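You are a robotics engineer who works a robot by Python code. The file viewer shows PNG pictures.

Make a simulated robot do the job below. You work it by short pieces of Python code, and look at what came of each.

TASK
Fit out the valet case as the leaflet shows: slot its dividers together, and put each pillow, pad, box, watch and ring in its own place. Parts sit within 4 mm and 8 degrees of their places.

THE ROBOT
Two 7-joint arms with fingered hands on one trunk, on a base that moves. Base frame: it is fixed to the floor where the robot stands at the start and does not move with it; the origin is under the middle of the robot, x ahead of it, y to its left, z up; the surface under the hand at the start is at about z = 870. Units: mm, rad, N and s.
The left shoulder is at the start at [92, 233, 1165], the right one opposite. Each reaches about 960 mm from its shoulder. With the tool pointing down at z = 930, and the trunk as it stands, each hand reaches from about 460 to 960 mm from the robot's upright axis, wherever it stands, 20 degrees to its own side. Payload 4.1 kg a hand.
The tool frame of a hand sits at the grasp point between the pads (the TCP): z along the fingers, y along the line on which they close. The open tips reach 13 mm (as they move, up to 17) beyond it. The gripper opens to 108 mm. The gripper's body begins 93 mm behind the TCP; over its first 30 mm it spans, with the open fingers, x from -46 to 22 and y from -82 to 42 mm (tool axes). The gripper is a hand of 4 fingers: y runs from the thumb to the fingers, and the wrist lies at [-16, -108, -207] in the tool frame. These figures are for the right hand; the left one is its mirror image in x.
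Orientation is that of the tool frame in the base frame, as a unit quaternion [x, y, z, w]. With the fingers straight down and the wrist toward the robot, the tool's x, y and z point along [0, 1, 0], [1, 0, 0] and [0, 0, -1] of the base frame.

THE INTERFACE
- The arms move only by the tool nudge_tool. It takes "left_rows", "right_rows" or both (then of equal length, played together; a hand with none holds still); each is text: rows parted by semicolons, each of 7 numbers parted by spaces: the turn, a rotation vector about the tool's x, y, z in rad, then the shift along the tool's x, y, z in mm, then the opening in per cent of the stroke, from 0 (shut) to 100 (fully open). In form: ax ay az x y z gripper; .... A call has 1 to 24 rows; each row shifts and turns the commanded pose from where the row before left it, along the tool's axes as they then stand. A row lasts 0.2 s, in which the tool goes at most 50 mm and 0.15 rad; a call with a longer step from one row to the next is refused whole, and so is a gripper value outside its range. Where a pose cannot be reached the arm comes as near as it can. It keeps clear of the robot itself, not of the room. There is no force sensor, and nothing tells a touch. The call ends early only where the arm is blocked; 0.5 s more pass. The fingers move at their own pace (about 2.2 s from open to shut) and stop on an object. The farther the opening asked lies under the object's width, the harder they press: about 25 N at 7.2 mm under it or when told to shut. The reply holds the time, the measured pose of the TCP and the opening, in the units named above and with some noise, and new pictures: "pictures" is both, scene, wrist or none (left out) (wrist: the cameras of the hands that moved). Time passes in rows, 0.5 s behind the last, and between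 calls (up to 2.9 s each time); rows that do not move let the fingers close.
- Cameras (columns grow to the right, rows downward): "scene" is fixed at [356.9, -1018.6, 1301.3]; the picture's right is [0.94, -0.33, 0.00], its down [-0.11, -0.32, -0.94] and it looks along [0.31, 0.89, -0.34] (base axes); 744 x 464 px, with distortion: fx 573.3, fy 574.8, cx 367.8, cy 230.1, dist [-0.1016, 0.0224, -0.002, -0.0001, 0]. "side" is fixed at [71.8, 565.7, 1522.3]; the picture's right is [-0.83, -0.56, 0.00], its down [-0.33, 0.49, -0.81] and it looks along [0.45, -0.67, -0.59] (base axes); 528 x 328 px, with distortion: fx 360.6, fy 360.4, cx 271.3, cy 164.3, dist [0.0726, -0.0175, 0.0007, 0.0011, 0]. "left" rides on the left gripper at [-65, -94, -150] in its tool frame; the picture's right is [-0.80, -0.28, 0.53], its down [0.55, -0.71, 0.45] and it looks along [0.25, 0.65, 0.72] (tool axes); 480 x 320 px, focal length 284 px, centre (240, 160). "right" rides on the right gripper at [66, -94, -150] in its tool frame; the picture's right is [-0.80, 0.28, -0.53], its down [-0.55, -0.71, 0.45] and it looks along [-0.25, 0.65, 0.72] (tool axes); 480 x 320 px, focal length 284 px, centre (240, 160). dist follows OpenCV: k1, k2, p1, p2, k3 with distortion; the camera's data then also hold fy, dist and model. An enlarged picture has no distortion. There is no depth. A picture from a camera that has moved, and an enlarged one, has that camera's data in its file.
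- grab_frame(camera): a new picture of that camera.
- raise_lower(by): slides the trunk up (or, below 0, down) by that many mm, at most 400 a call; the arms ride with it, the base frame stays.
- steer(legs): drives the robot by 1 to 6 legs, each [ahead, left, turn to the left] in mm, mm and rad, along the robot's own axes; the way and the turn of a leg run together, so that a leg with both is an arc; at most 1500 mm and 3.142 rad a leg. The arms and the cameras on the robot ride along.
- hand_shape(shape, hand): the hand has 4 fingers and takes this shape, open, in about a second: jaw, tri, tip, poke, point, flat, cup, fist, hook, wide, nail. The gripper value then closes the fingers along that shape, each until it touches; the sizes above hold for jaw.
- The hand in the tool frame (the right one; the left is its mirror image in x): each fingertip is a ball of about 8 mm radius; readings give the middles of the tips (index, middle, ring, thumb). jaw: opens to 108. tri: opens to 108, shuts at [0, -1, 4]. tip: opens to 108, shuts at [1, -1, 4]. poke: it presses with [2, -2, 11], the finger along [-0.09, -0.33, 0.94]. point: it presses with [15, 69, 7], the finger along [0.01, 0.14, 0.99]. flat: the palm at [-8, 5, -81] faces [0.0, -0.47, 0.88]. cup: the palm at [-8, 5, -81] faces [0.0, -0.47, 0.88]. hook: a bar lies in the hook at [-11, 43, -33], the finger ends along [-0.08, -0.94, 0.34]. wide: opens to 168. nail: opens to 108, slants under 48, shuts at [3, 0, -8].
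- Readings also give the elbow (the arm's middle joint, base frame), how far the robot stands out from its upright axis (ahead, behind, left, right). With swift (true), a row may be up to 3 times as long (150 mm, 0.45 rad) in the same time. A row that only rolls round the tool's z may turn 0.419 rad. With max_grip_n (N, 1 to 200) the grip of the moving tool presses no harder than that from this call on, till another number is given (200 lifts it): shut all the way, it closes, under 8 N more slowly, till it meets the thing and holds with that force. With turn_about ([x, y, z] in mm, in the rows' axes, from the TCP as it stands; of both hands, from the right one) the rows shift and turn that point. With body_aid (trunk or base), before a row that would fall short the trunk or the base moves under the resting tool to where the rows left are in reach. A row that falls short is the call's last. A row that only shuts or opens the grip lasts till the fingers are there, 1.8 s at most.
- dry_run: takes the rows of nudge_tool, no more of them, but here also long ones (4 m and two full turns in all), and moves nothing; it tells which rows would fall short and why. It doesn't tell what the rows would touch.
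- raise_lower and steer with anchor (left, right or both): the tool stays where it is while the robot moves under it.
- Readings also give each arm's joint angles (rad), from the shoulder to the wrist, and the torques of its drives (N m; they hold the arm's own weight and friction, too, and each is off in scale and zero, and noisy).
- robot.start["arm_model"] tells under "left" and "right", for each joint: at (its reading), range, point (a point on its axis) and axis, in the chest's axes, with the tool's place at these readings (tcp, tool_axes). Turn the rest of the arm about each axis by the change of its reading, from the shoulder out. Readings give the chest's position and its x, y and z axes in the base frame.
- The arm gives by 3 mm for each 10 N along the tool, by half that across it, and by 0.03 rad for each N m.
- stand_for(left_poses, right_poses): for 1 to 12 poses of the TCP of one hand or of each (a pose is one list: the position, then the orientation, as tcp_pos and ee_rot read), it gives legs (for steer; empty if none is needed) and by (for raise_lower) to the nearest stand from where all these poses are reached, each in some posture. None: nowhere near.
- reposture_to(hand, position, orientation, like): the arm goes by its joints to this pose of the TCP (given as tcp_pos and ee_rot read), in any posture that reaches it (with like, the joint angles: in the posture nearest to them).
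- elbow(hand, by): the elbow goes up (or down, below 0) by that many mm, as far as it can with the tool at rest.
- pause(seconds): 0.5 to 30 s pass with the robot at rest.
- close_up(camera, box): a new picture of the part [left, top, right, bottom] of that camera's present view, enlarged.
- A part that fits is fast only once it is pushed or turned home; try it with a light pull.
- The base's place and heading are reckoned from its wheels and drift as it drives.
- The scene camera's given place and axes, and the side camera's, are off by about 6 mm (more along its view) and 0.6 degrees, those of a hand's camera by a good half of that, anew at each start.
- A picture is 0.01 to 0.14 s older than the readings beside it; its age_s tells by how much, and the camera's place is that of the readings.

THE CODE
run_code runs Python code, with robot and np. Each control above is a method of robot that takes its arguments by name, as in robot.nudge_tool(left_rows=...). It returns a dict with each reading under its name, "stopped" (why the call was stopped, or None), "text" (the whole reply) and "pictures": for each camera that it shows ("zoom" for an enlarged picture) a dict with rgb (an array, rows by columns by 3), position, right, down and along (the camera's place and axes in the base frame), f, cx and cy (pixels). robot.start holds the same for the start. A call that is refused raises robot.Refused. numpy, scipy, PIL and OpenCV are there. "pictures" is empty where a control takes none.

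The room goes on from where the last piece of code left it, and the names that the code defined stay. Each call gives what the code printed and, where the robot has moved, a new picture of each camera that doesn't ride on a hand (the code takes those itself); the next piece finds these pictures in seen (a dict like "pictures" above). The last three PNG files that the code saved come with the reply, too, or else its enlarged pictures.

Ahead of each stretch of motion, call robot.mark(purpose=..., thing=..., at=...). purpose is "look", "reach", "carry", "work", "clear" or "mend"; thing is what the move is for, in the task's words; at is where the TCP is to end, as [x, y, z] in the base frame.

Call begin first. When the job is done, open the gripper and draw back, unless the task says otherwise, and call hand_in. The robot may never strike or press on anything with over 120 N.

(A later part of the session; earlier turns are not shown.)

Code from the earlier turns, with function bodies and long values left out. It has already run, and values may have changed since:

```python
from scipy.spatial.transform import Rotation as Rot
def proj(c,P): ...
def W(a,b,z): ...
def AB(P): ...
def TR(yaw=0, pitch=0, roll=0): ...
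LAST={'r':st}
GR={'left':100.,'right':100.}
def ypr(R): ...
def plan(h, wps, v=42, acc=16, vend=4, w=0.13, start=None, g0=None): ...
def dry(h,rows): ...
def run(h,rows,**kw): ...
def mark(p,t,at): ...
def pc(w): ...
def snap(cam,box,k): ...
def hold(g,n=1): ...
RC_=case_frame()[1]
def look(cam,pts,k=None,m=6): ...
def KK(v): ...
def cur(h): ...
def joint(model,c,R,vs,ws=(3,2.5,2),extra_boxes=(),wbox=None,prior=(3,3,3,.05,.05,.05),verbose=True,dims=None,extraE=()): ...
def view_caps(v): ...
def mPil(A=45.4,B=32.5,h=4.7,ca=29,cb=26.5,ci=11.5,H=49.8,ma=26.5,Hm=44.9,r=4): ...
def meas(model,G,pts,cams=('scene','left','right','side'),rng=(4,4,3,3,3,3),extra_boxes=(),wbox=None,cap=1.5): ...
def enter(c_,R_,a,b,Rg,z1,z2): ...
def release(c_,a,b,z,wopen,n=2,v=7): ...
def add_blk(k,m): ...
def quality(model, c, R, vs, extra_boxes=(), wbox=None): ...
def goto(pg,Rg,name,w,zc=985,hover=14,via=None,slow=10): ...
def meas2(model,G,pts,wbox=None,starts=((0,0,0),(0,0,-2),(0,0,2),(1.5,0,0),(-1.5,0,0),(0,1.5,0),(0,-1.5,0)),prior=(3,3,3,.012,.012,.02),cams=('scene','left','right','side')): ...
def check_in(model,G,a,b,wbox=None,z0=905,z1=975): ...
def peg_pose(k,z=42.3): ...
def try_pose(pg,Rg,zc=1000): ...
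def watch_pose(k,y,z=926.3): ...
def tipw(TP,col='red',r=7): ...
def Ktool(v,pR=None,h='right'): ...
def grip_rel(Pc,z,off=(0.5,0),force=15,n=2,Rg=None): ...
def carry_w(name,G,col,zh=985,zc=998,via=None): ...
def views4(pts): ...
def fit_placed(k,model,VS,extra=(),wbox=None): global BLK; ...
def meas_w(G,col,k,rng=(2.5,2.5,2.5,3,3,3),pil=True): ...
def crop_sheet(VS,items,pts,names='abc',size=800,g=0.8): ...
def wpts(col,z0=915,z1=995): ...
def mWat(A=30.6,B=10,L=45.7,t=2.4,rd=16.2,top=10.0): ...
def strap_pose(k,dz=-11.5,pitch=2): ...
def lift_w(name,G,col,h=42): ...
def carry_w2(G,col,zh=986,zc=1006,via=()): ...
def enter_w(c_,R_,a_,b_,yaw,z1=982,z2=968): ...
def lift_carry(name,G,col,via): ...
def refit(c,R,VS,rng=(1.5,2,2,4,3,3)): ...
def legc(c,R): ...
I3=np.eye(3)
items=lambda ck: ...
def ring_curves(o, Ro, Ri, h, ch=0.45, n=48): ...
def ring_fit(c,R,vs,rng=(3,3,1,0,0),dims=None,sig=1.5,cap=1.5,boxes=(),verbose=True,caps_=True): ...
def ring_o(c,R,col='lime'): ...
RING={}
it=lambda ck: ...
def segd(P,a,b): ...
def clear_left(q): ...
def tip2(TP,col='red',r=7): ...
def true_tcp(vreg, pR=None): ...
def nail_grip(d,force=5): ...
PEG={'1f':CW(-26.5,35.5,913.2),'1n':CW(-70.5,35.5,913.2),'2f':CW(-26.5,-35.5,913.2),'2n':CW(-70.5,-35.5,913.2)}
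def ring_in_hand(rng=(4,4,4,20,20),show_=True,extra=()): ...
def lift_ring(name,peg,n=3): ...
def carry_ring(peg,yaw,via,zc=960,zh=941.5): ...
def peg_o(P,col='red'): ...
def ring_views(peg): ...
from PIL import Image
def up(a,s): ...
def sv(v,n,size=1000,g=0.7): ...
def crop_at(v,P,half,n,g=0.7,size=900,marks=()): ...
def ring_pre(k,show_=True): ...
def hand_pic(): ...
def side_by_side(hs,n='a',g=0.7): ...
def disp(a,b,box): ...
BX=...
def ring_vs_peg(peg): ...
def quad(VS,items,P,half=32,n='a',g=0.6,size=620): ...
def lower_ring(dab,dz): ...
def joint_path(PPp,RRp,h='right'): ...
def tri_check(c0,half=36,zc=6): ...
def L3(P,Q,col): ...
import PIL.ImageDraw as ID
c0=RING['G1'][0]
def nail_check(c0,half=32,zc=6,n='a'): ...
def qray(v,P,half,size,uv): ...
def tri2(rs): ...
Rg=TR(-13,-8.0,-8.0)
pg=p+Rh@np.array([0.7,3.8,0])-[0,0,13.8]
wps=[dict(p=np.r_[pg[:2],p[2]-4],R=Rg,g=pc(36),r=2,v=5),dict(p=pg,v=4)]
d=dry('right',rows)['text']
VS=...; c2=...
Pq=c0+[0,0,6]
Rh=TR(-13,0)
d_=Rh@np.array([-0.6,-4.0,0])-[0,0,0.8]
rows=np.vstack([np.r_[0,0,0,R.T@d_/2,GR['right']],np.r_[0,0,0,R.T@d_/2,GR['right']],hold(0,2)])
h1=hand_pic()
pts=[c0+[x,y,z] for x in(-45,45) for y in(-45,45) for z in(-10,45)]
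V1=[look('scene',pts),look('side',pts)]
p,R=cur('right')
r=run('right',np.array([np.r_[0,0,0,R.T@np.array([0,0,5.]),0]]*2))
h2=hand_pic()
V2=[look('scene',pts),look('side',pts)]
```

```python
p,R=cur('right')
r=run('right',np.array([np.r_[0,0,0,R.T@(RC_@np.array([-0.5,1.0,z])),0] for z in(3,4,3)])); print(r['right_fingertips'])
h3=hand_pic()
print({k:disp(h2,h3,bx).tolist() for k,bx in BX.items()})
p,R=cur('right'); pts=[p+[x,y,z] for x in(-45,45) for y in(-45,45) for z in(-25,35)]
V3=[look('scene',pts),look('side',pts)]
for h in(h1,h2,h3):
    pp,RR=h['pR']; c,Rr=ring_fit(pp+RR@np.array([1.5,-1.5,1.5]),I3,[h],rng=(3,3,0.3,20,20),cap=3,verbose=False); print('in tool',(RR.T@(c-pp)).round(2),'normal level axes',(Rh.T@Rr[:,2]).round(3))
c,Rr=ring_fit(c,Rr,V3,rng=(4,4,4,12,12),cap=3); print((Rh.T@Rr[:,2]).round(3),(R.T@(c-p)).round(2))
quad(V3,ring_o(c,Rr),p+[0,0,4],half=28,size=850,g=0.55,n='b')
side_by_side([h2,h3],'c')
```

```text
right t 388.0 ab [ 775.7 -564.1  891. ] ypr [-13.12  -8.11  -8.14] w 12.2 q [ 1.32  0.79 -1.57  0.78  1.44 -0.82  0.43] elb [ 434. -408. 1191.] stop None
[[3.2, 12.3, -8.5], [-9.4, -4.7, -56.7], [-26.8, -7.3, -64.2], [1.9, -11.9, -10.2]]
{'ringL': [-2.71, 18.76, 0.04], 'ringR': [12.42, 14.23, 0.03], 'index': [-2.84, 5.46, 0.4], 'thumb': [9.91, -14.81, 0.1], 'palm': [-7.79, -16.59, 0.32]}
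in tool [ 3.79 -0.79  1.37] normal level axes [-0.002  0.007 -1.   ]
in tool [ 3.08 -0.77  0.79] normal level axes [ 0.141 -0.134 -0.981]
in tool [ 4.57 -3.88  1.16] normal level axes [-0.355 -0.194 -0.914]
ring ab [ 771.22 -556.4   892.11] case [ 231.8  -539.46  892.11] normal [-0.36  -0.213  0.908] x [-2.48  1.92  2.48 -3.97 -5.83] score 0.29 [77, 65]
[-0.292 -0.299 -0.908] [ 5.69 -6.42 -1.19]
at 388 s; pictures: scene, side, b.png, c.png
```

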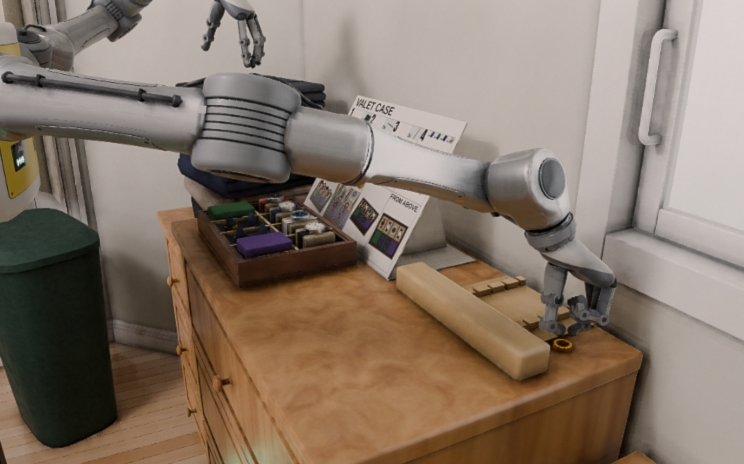

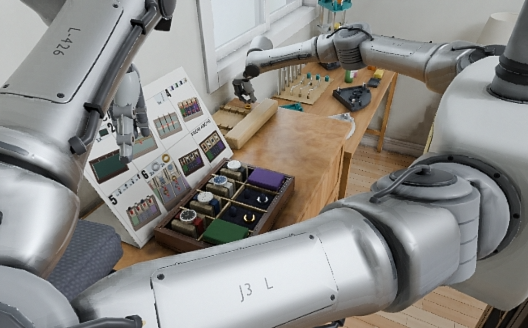

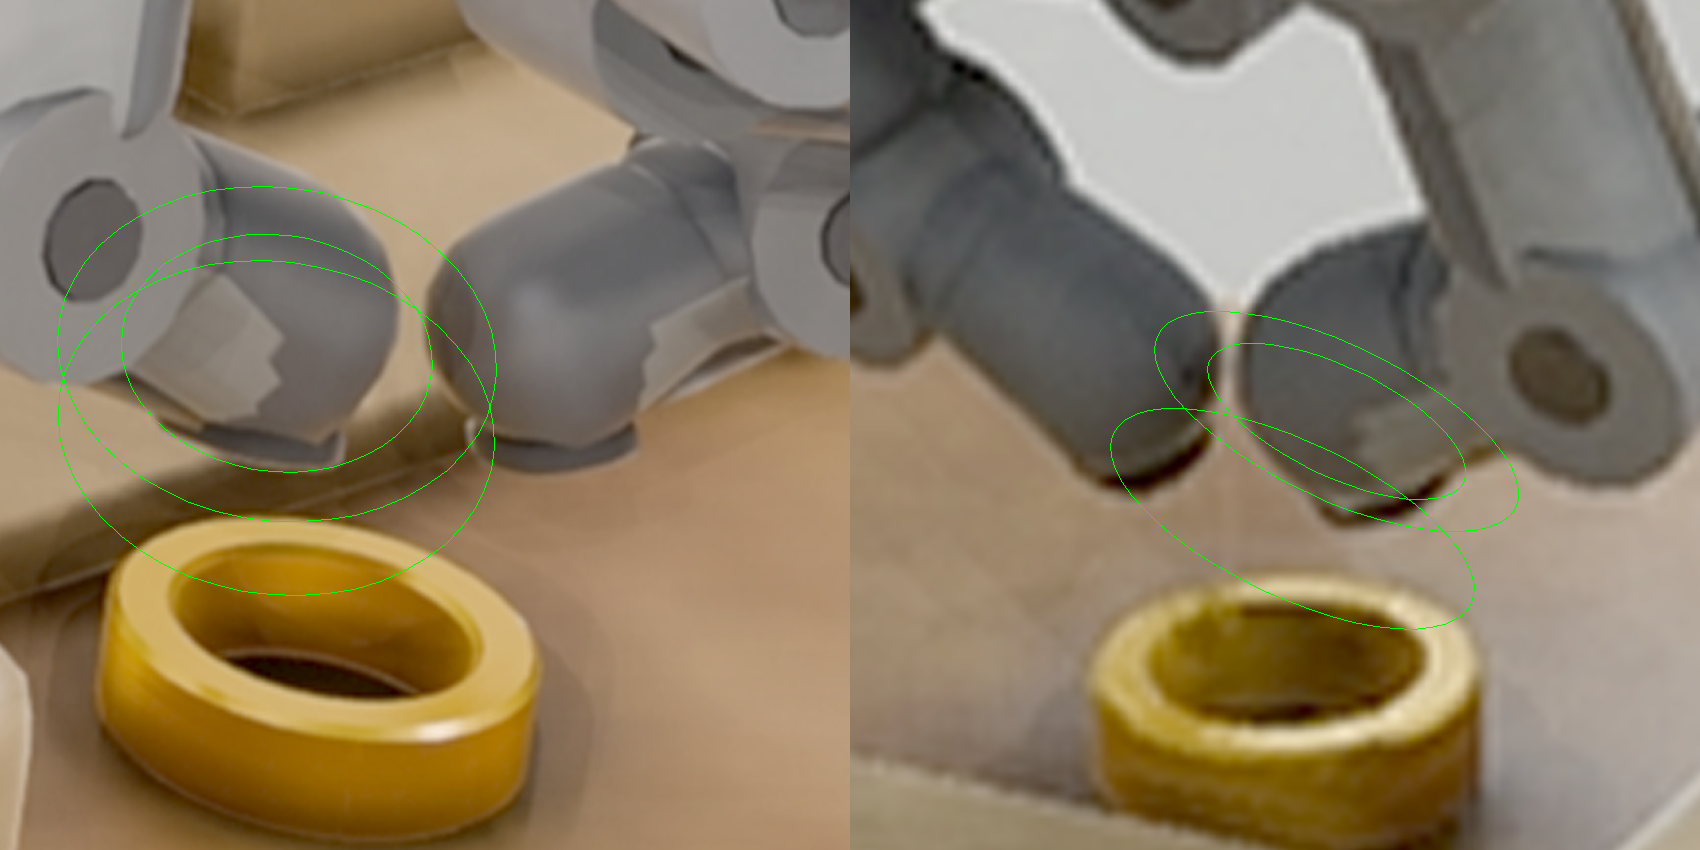

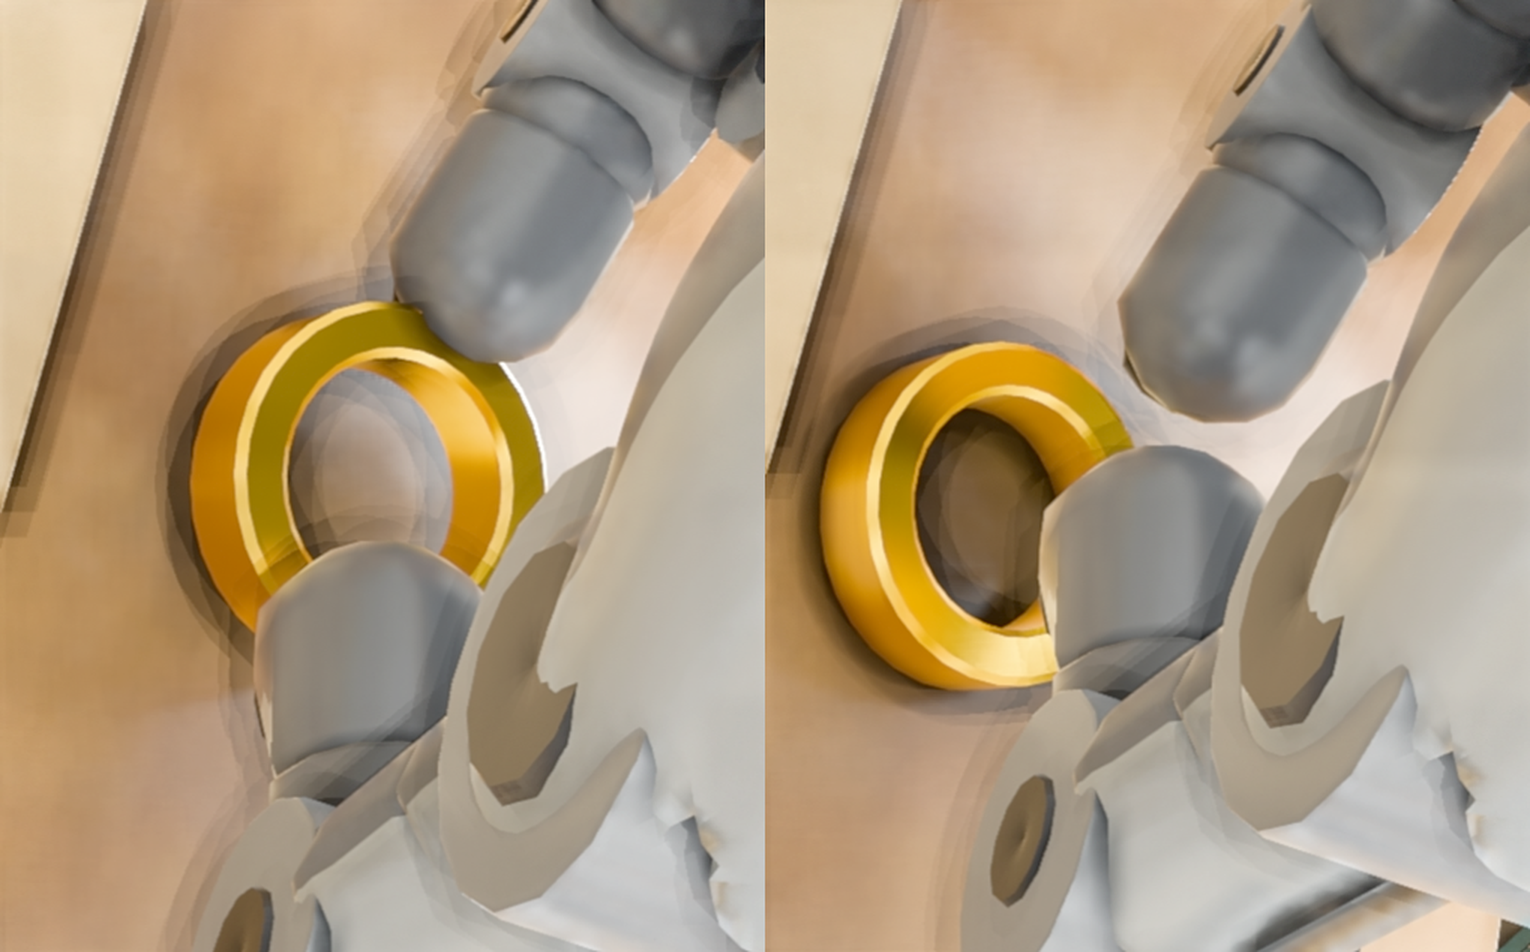

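```python
c0=W(772,-560,872.1)
VS,c,c2=nail_check(c0,60,8)
RING['G1']=(c2,I3)
pts=[c2+[x,y,z] for x in(-110,60) for y in(-50,80) for z in(0,45)]
v=look('scene',pts,k=5); v2=look('side',pts,k=6); v3=Ktool(snap('right',[60,100,330,320],4))
for vv,n in((v,'a'),(v2,'b'),(v3,'c')):
    ck=KK(vv); s=1100/vv['rgb'].shape[1]; im=Image.fromarray(up(vv['rgb'],s)); dr=ID.Draw(im)
    def ln(A,B,col): uv=proj(ck,np.array([W(*A),W(*B)]))*s; dr.line([tuple(uv[0]),tuple(uv[1])],fill=col)
    for z in(872,914):
        ln((711,-590,z),(711,-500,z),'red'); ln((661,-590,z),(661,-500,z),'red'); ln((661,-590,z),(711,-590,z),'red')
    for z in(872,877): ln((735,-544,z),(850,-544,z),'lime'); ln((735,-544,z),(735,-480,z),'lime')
    im.save(n+'.png')
```

```text
ring ab [ 774.16 -558.1   872.09] case [ 234.71 -541.18  872.09] normal [ 0. -0.  1.] x [ 1.86  2.19 -0.01 -0.    0.  ] score 0.46 [83]
in tool [ 7.46 -0.38 18.11]
ring ab [ 773.53 -559.91  872.09] case [ 234.06 -542.98  872.09] normal [-0.  0.  1.] x [ 1.5   0.31 -0.01 -0.   -0.  ] score 0.54 [119, 120]
at 388 s; pictures: a.png, b.png, c.png
```

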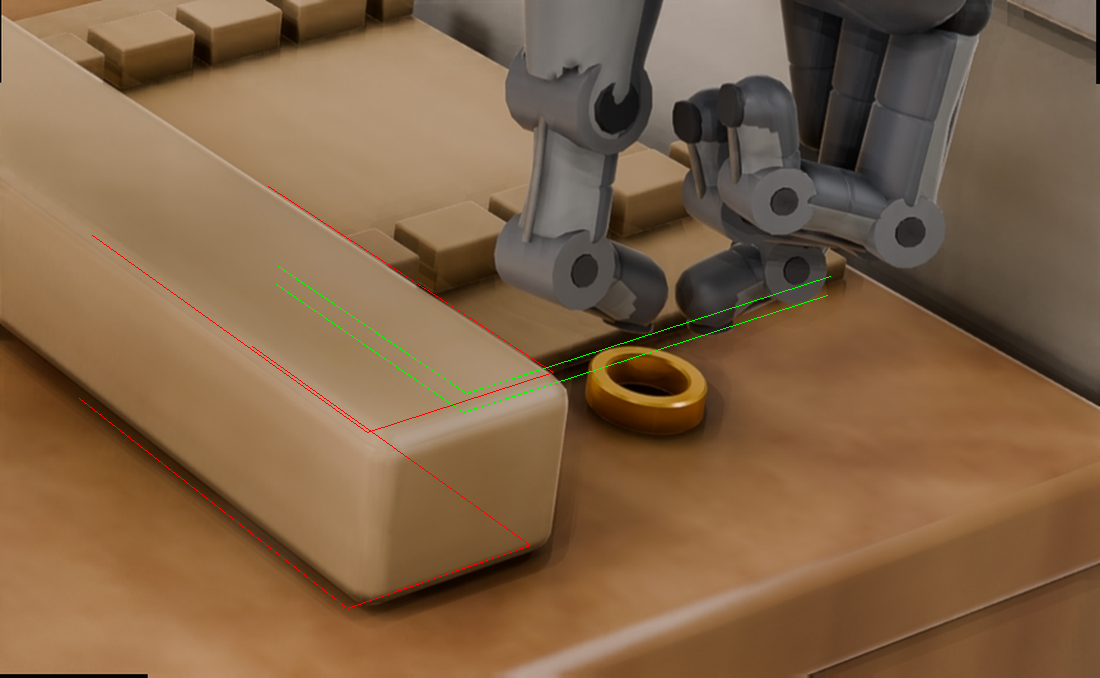

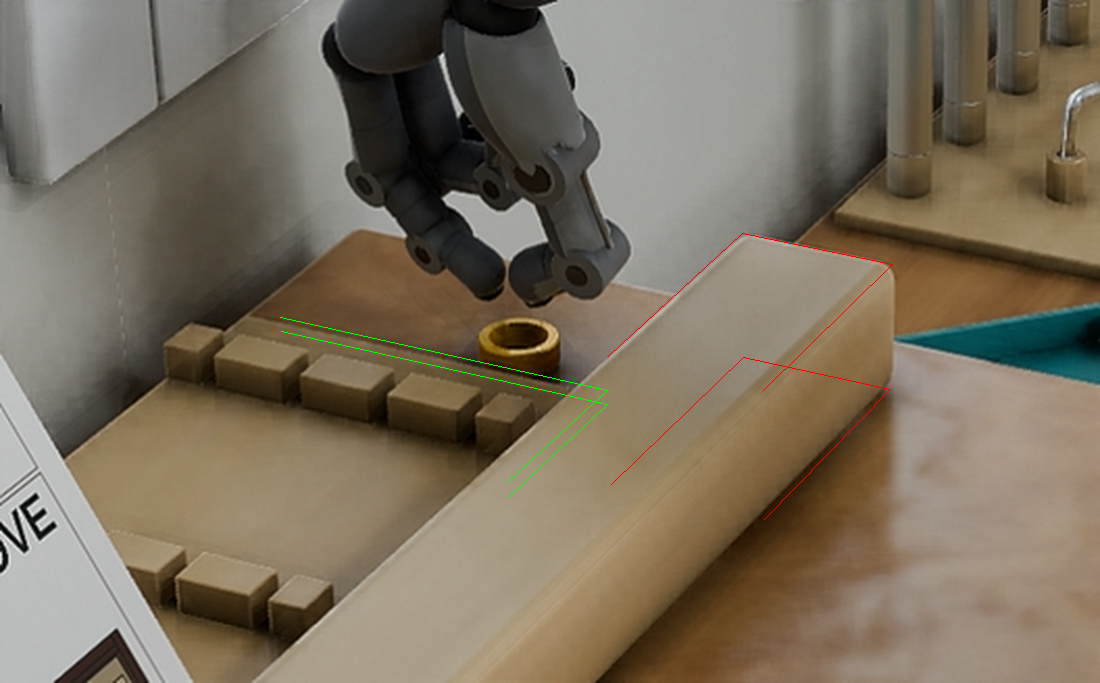

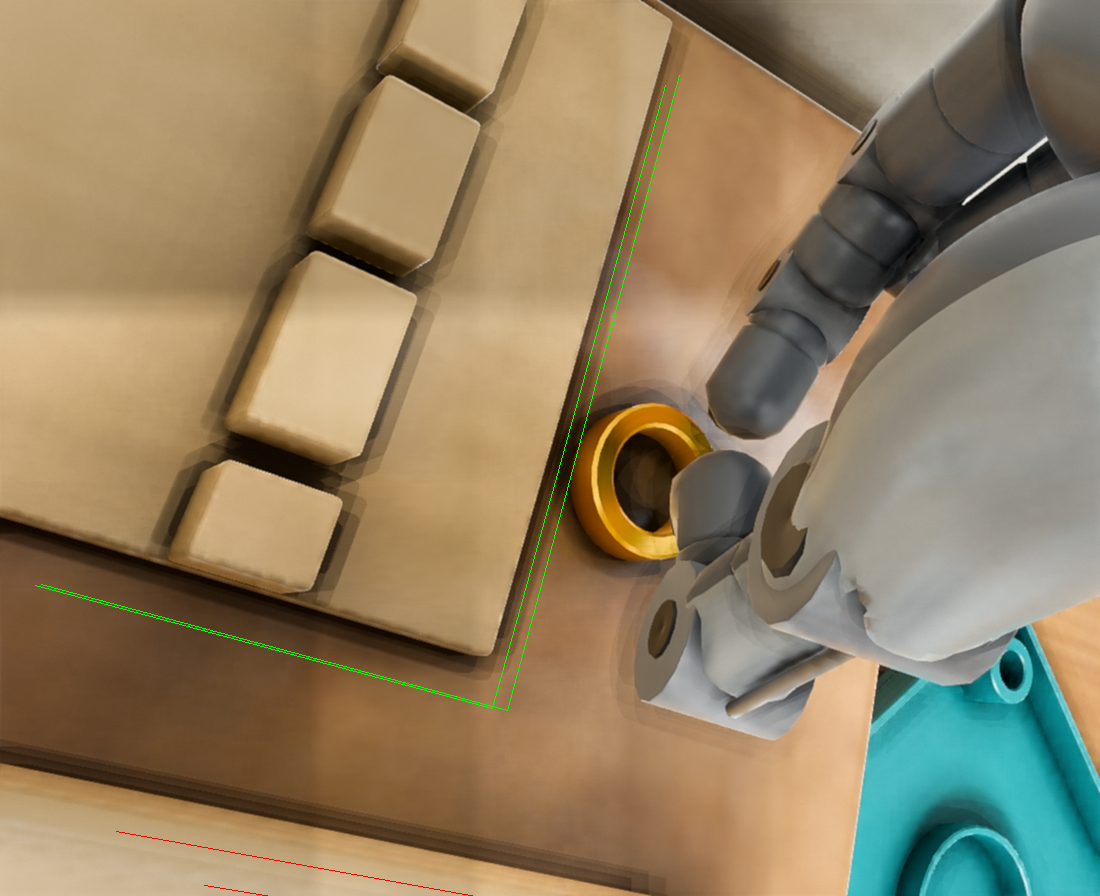

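```python
p,R=cur('right'); c0=RING['G1'][0]; ft=np.array(LAST['r']['right_fingertips']); Pq=p+[0,0,4]
Xi,e1=tri2([qray(V3[0],Pq,28,850,(537,325)),qray(V3[1],Pq,28,850,(1115-850,385))]); Xt,e2=tri2([qray(V3[0],Pq,28,850,(283,315)),qray(V3[1],Pq,28,850,(1352-850,390))])
pt_=(Xi+Xt)/2-R@((ft[0]+ft[3])/2+[0,0,-0.5]); print(e1,e2,AB(pt_).round(1),AB(p).round(1),(R.T@(Xi-pt_)).round(1),(R.T@(Xt-pt_)).round(1))
Rg=TR(-8,0,0); pg=c0-Rg@np.array([1.3,0.3,0])+[0,0,4.5]+(p-pt_)
mark('mend','gold ring',pg-[0,0,5])
wps=[dict(p=np.r_[pg[:2],p[2]-3],R=Rg,g=pc(32),r=2,v=5),dict(p=pg,v=4)]
rows,PPp,RRp=plan('right',wps,v=8,w=0.07,vend=1.5)
d=dry('right',rows)['text']; print(len(rows),d[:30],np.array([AB(x) for x in PPp]).round(0).tolist())
if d.startswith('every') and np.linalg.norm(p-pt_)<5:
    r=run('right',rows); print(r['right_fingertips'])
    VS,c,c2=nail_check(c0,34,6)
```

```text
0.6994419284264286 0.45715162737834153 [ 775.  -563.3  890.1] [ 776.  -563.5  890.8] [ 3.5 10.  -9.1] [  1.6  -9.6 -10.6]
8 every row is in reach
right fi [[776.0, -563.0, 891.0], [776.0, -563.0, 890.0], [775.0, -563.0, 890.0], [775.0, -562.0, 889.0], [775.0, -562.0, 888.0], [774.0, -562.0, 888.0], [774.0, -561.0, 885.0], [774.0, -561.0, 881.0], [774.0, -561.0, 877.0]]
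right t 391.0 ab [ 773.5 -562.6  877.8] ypr [-8.14 -0.   -0.32] w 31.4 q [ 1.27  0.92 -1.58  0.97  1.47 -0.58  0.46] elb [ 406. -450. 1189.] stop None
[[1.5, 23.7, -7.1], [-8.5, -3.8, -51.5], [-27.0, -8.5, -59.7], [-0.3, -24.5, -9.2]]
ring ab [ 772.43 -559.2   872.08] case [ 232.97 -542.26  872.08] normal [ 0. -0.  1.] x [-1.19  0.54 -0.01  0.    0.  ] score 0.44 [106]
in tool [ 3.23 -1.88  5.24]
ring ab [ 773.54 -559.95  872.08] case [ 234.08 -543.02  872.08] normal [-0.  0.  1.] x [ 0.02 -0.04 -0.01 -0.   -0.  ] score 0.53 [95, 115]
at 391 s; pictures: scene, side, a.png
```

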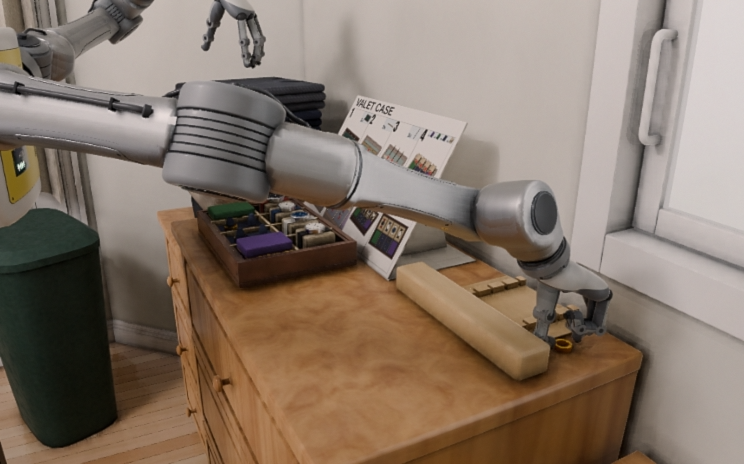

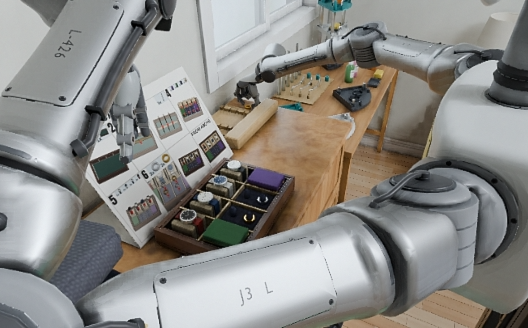

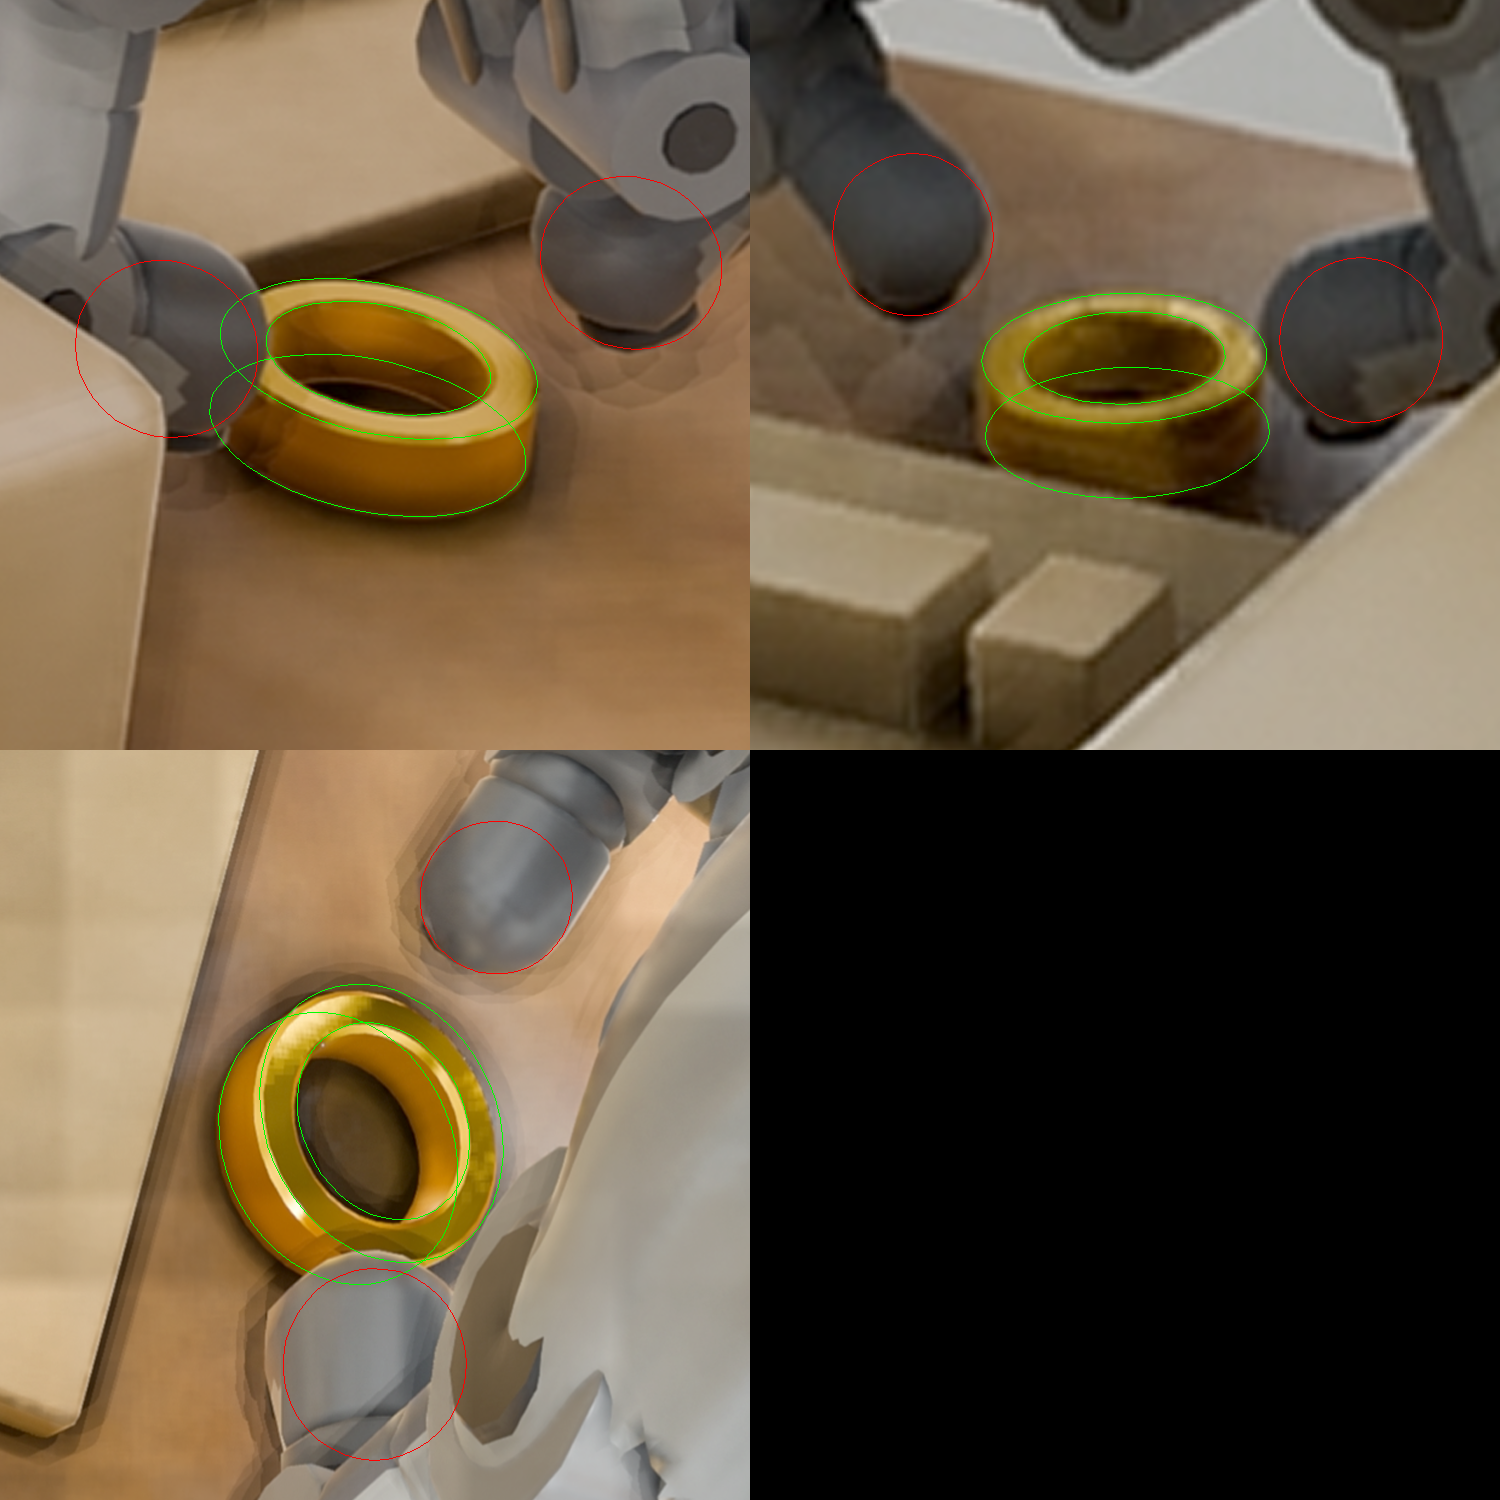

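```python
p,R=cur('right'); Pq=c0+[0,0,6]; Rh=TR(-8,0); out={}
for n,u1,u2 in[('index nail',(630,340),(925-750,310)),('thumb nail',(205,440),(1335-750,430)),('index dome',(615,245),(912-750,222)),('thumb dome',(170,320),(1355-750,325)),('ring top',(379,360),(1120-750,360))]:
    X,e=tri2([qray(VS[0],Pq,34,750,u1),qray(VS[1],Pq,34,750,u2)]); out[n]=Rh.T@(X-c2); print(n,out[n].round(1),round(e,2))
mid=(out['index dome']+out['thumb dome'])/2-out['ring top']*[1,1,0]; print(mid)
dx=-(mid[0]+0.8); dy=-(mid[1]+0.5)
dz=-(out['thumb nail'][2]-0.5)+4.0
print(dx,dy,dz)
if abs(dx)<3.5 and abs(dy)<3 and 6<dz<12:
    d_=Rh@np.array([dx,dy,0])
    rows,_,_=plan('right',[dict(p=p+d_+[0,0,-3],R=R,v=3,r=1),dict(p=p+d_+[0,0,-dz],v=3)],vend=1.5)
    r=run('right',rows); print(r['right_fingertips'])
    VS,c,c2=nail_check(c0,34,6)
```

```text
index nail [-2.  24.1 -5.4] 0.47
thumb nail [ -3.5 -20.   -5.2] 0.65
index dome [ -0.2  23.1 -14.4] 0.29
thumb dome [ -2.1 -23.8 -16.9] 0.33
ring top [ 0.2  0.3 -7.4] 0.07
[ -1.28212309  -0.68171565 -15.67171047]
0.4821230913952843 0.18171564943017282 9.746615636380625
right t 392.1 ab [ 775.5 -561.6  870.1] ypr [-8.14  0.32  0.16] w 31.9 q [ 1.25  0.91 -1.57  0.96  1.48 -0.56  0.45] elb [ 405. -451. 1180.] stop None
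[[0.5, 23.9, -7.6], [-8.5, -3.8, -51.5], [-27.0, -8.5, -59.7], [-0.3, -24.5, -9.2]]
ring ab [ 773.48 -558.22  872.08] case [ 234.04 -541.3   872.08] normal [ 0. -0.  1.] x [-0.29  1.66 -0.01  0.    0.  ] score 0.42 [106]
in tool [ 2.28 -2.05 -1.35]
ring ab [ 773.52 -559.86  872.08] case [ 234.05 -542.94  872.08] normal [0. 0. 1.] x [-0.02  0.04 -0.01 -0.    0.  ] score 0.55 [100, 109]
at 392 s; pictures: scene, side, a.png
```

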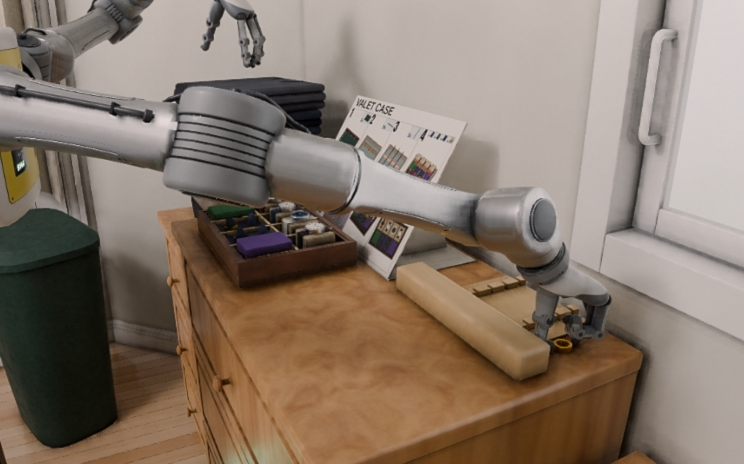

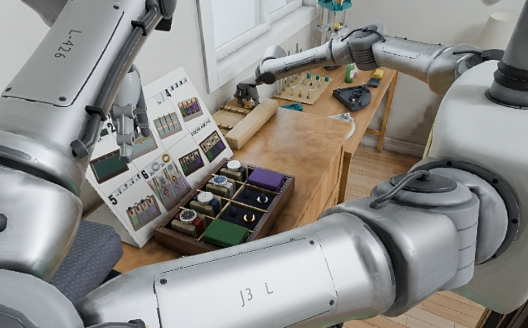

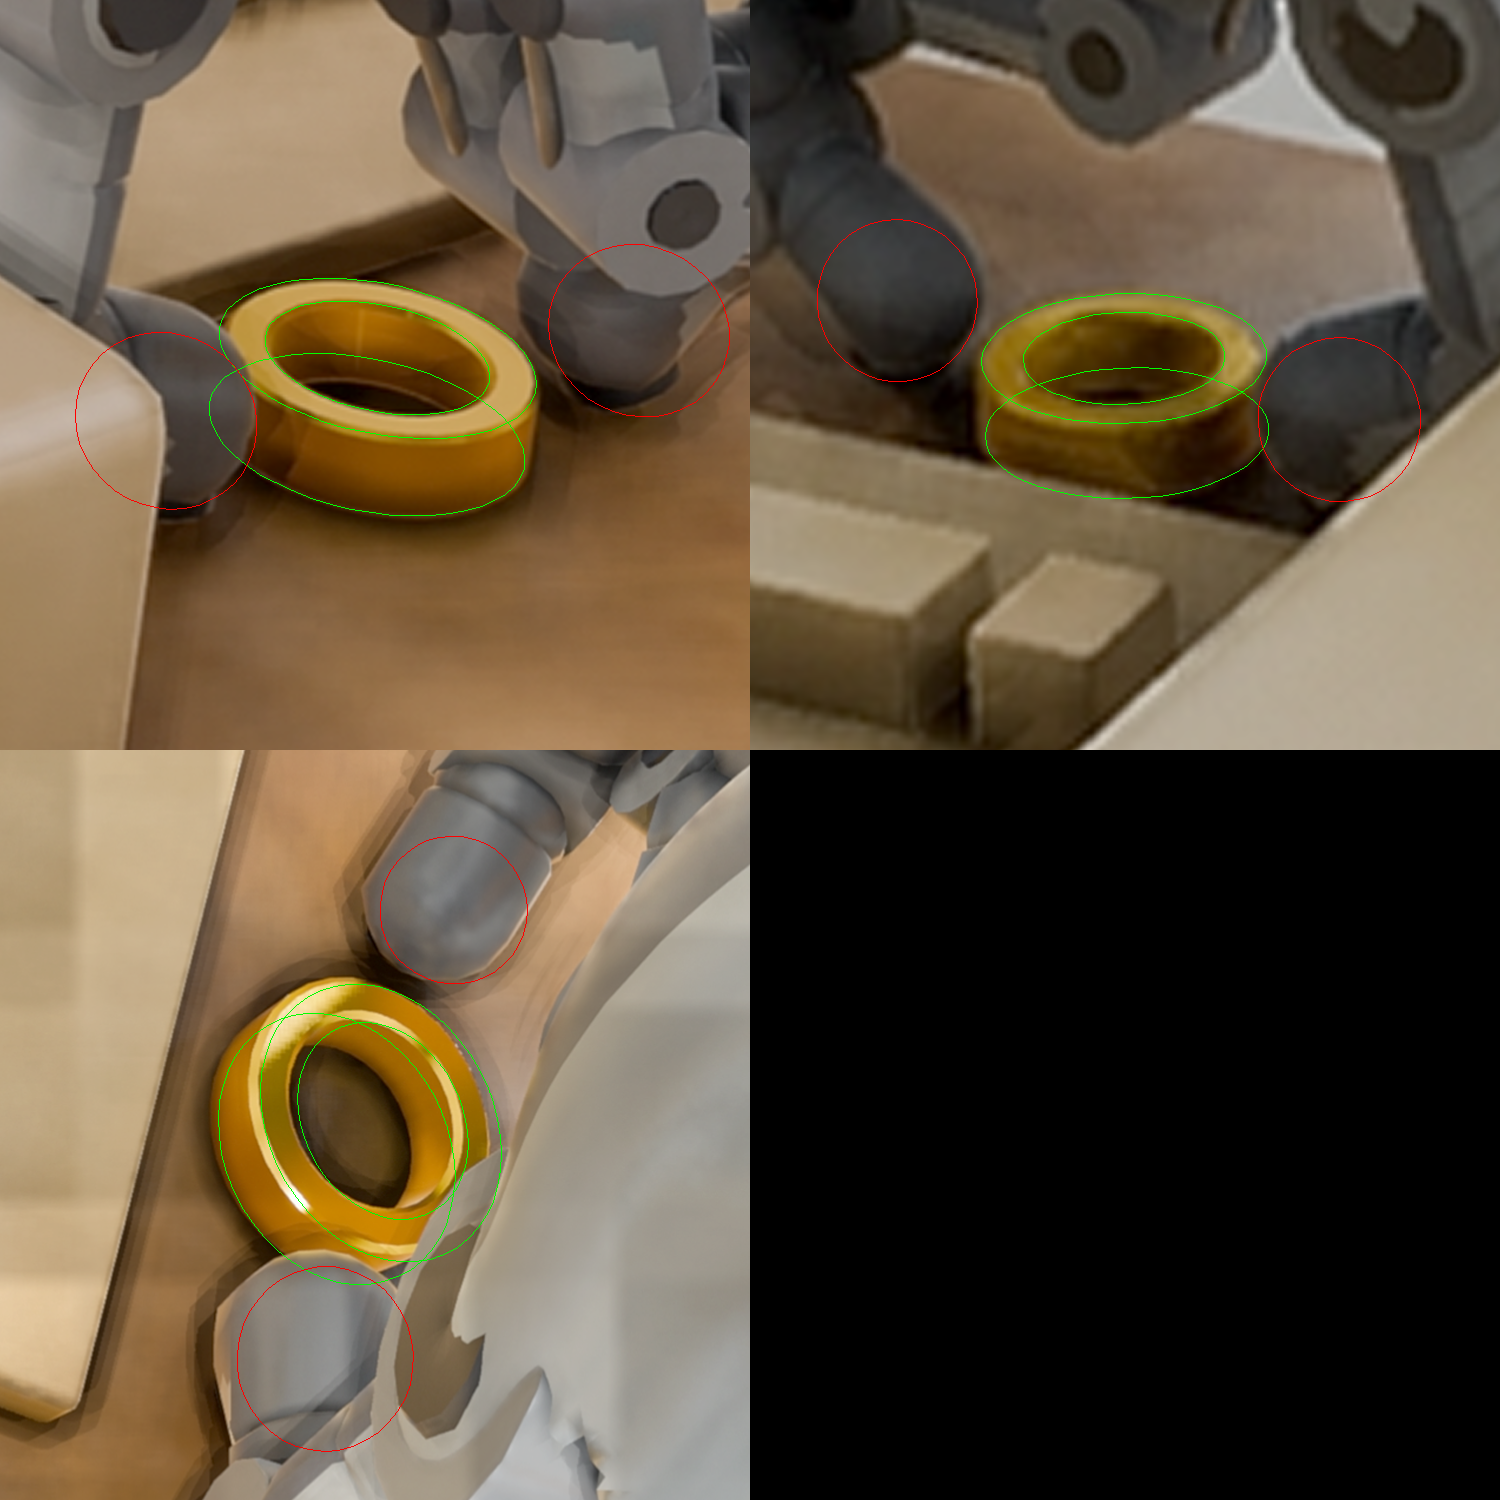

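```python
p,R=cur('right'); out={}
for n,u1,u2 in[('index dome',(600,318),(903-750,290)),('thumb dome',(160,393),(1338-750,402)),('ring top',(379,360),(1120-750,360))]:
    X,e=tri2([qray(VS[0],Pq,34,750,u1),qray(VS[1],Pq,34,750,u2)]); out[n]=Rh.T@(X-c2); print(n,out[n].round(1),round(e,2))
mid=(out['index dome']+out['thumb dome'])/2-out['ring top']*[1,1,0]; print(mid)
dx=float(np.clip(-(mid[0]+0.9),-1,1))
y0,p0_,r0_=ypr(R); R1=TR(y0,p0_+1.0,r0_)
row=np.r_[Rot.from_matrix(R.T@R1).as_rotvec(),R.T@(Rh@np.array([dx,0,0])-[0,0,1.3]),GR['right']]
r=run('right',np.vstack([row,hold(0,2)]),max_grip_n=4); print(r['right_fingertips'])
h1=hand_pic()
pts=[c0+[x,y,z] for x in(-45,45) for y in(-45,45) for z in(-10,45)]
p,R=cur('right'); mark('carry','gold ring',PEG['2f']+[0,0,12])
r=run('right',np.array([np.r_[0,0,0,R.T@np.array([0,0,7.]),0]]*2),max_grip_n=2.5); print(r['right_fingertips'])
h2=hand_pic()
V2=[look('scene',pts),look('side',pts)]
quad(V2,[],c0+[0,0,15],half=32,size=850,g=0.55,n='b')
print({k:disp(h1,h2,bx).tolist() for k,bx in BX.items()})
side_by_side([h1,h2],'c')
```

```text
index dome [ 0.4 23.7 -7.3] 0.82
thumb dome [ -1.  -22.7  -9.3] 0.07
ring top [ 0.1  0.4 -7.4] 0.07
[-0.36819285  0.14164918 -8.31793924]
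right t 393.2 ab [ 775.4 -562.   869.9] ypr [-8.14  1.3   0.16] w 22.9 q [ 1.25  0.92 -1.57  0.98  1.44 -0.54  0.49] elb [ 402. -452. 1183.] stop None
[[1.9, 19.7, -8.2], [-8.5, -3.8, -51.5], [-27.0, -8.5, -59.7], [-0.4, -18.7, -8.7]]
right t 394.1 ab [ 773.5 -562.4  881.2] ypr [-8.14  1.13 -0.16] w 22.0 q [ 1.26  0.94 -1.57  1.    1.44 -0.56  0.49] elb [ 400. -458. 1187.] stop None
[[2.3, 19.9, -7.7], [-8.8, -4.3, -56.8], [-27.0, -6.8, -66.5], [-0.4, -18.7, -8.7]]
{'ringL': [-0.45, 2.86, 0.6], 'ringR': [-0.34, 3.41, 0.74], 'index': [3.05, 5.07, 0.88], 'thumb': [1.11, -1.78, 0.85], 'palm': [0.06, 0.47, 0.97]}
at 394 s; pictures: scene, side, b.png, c.png
```

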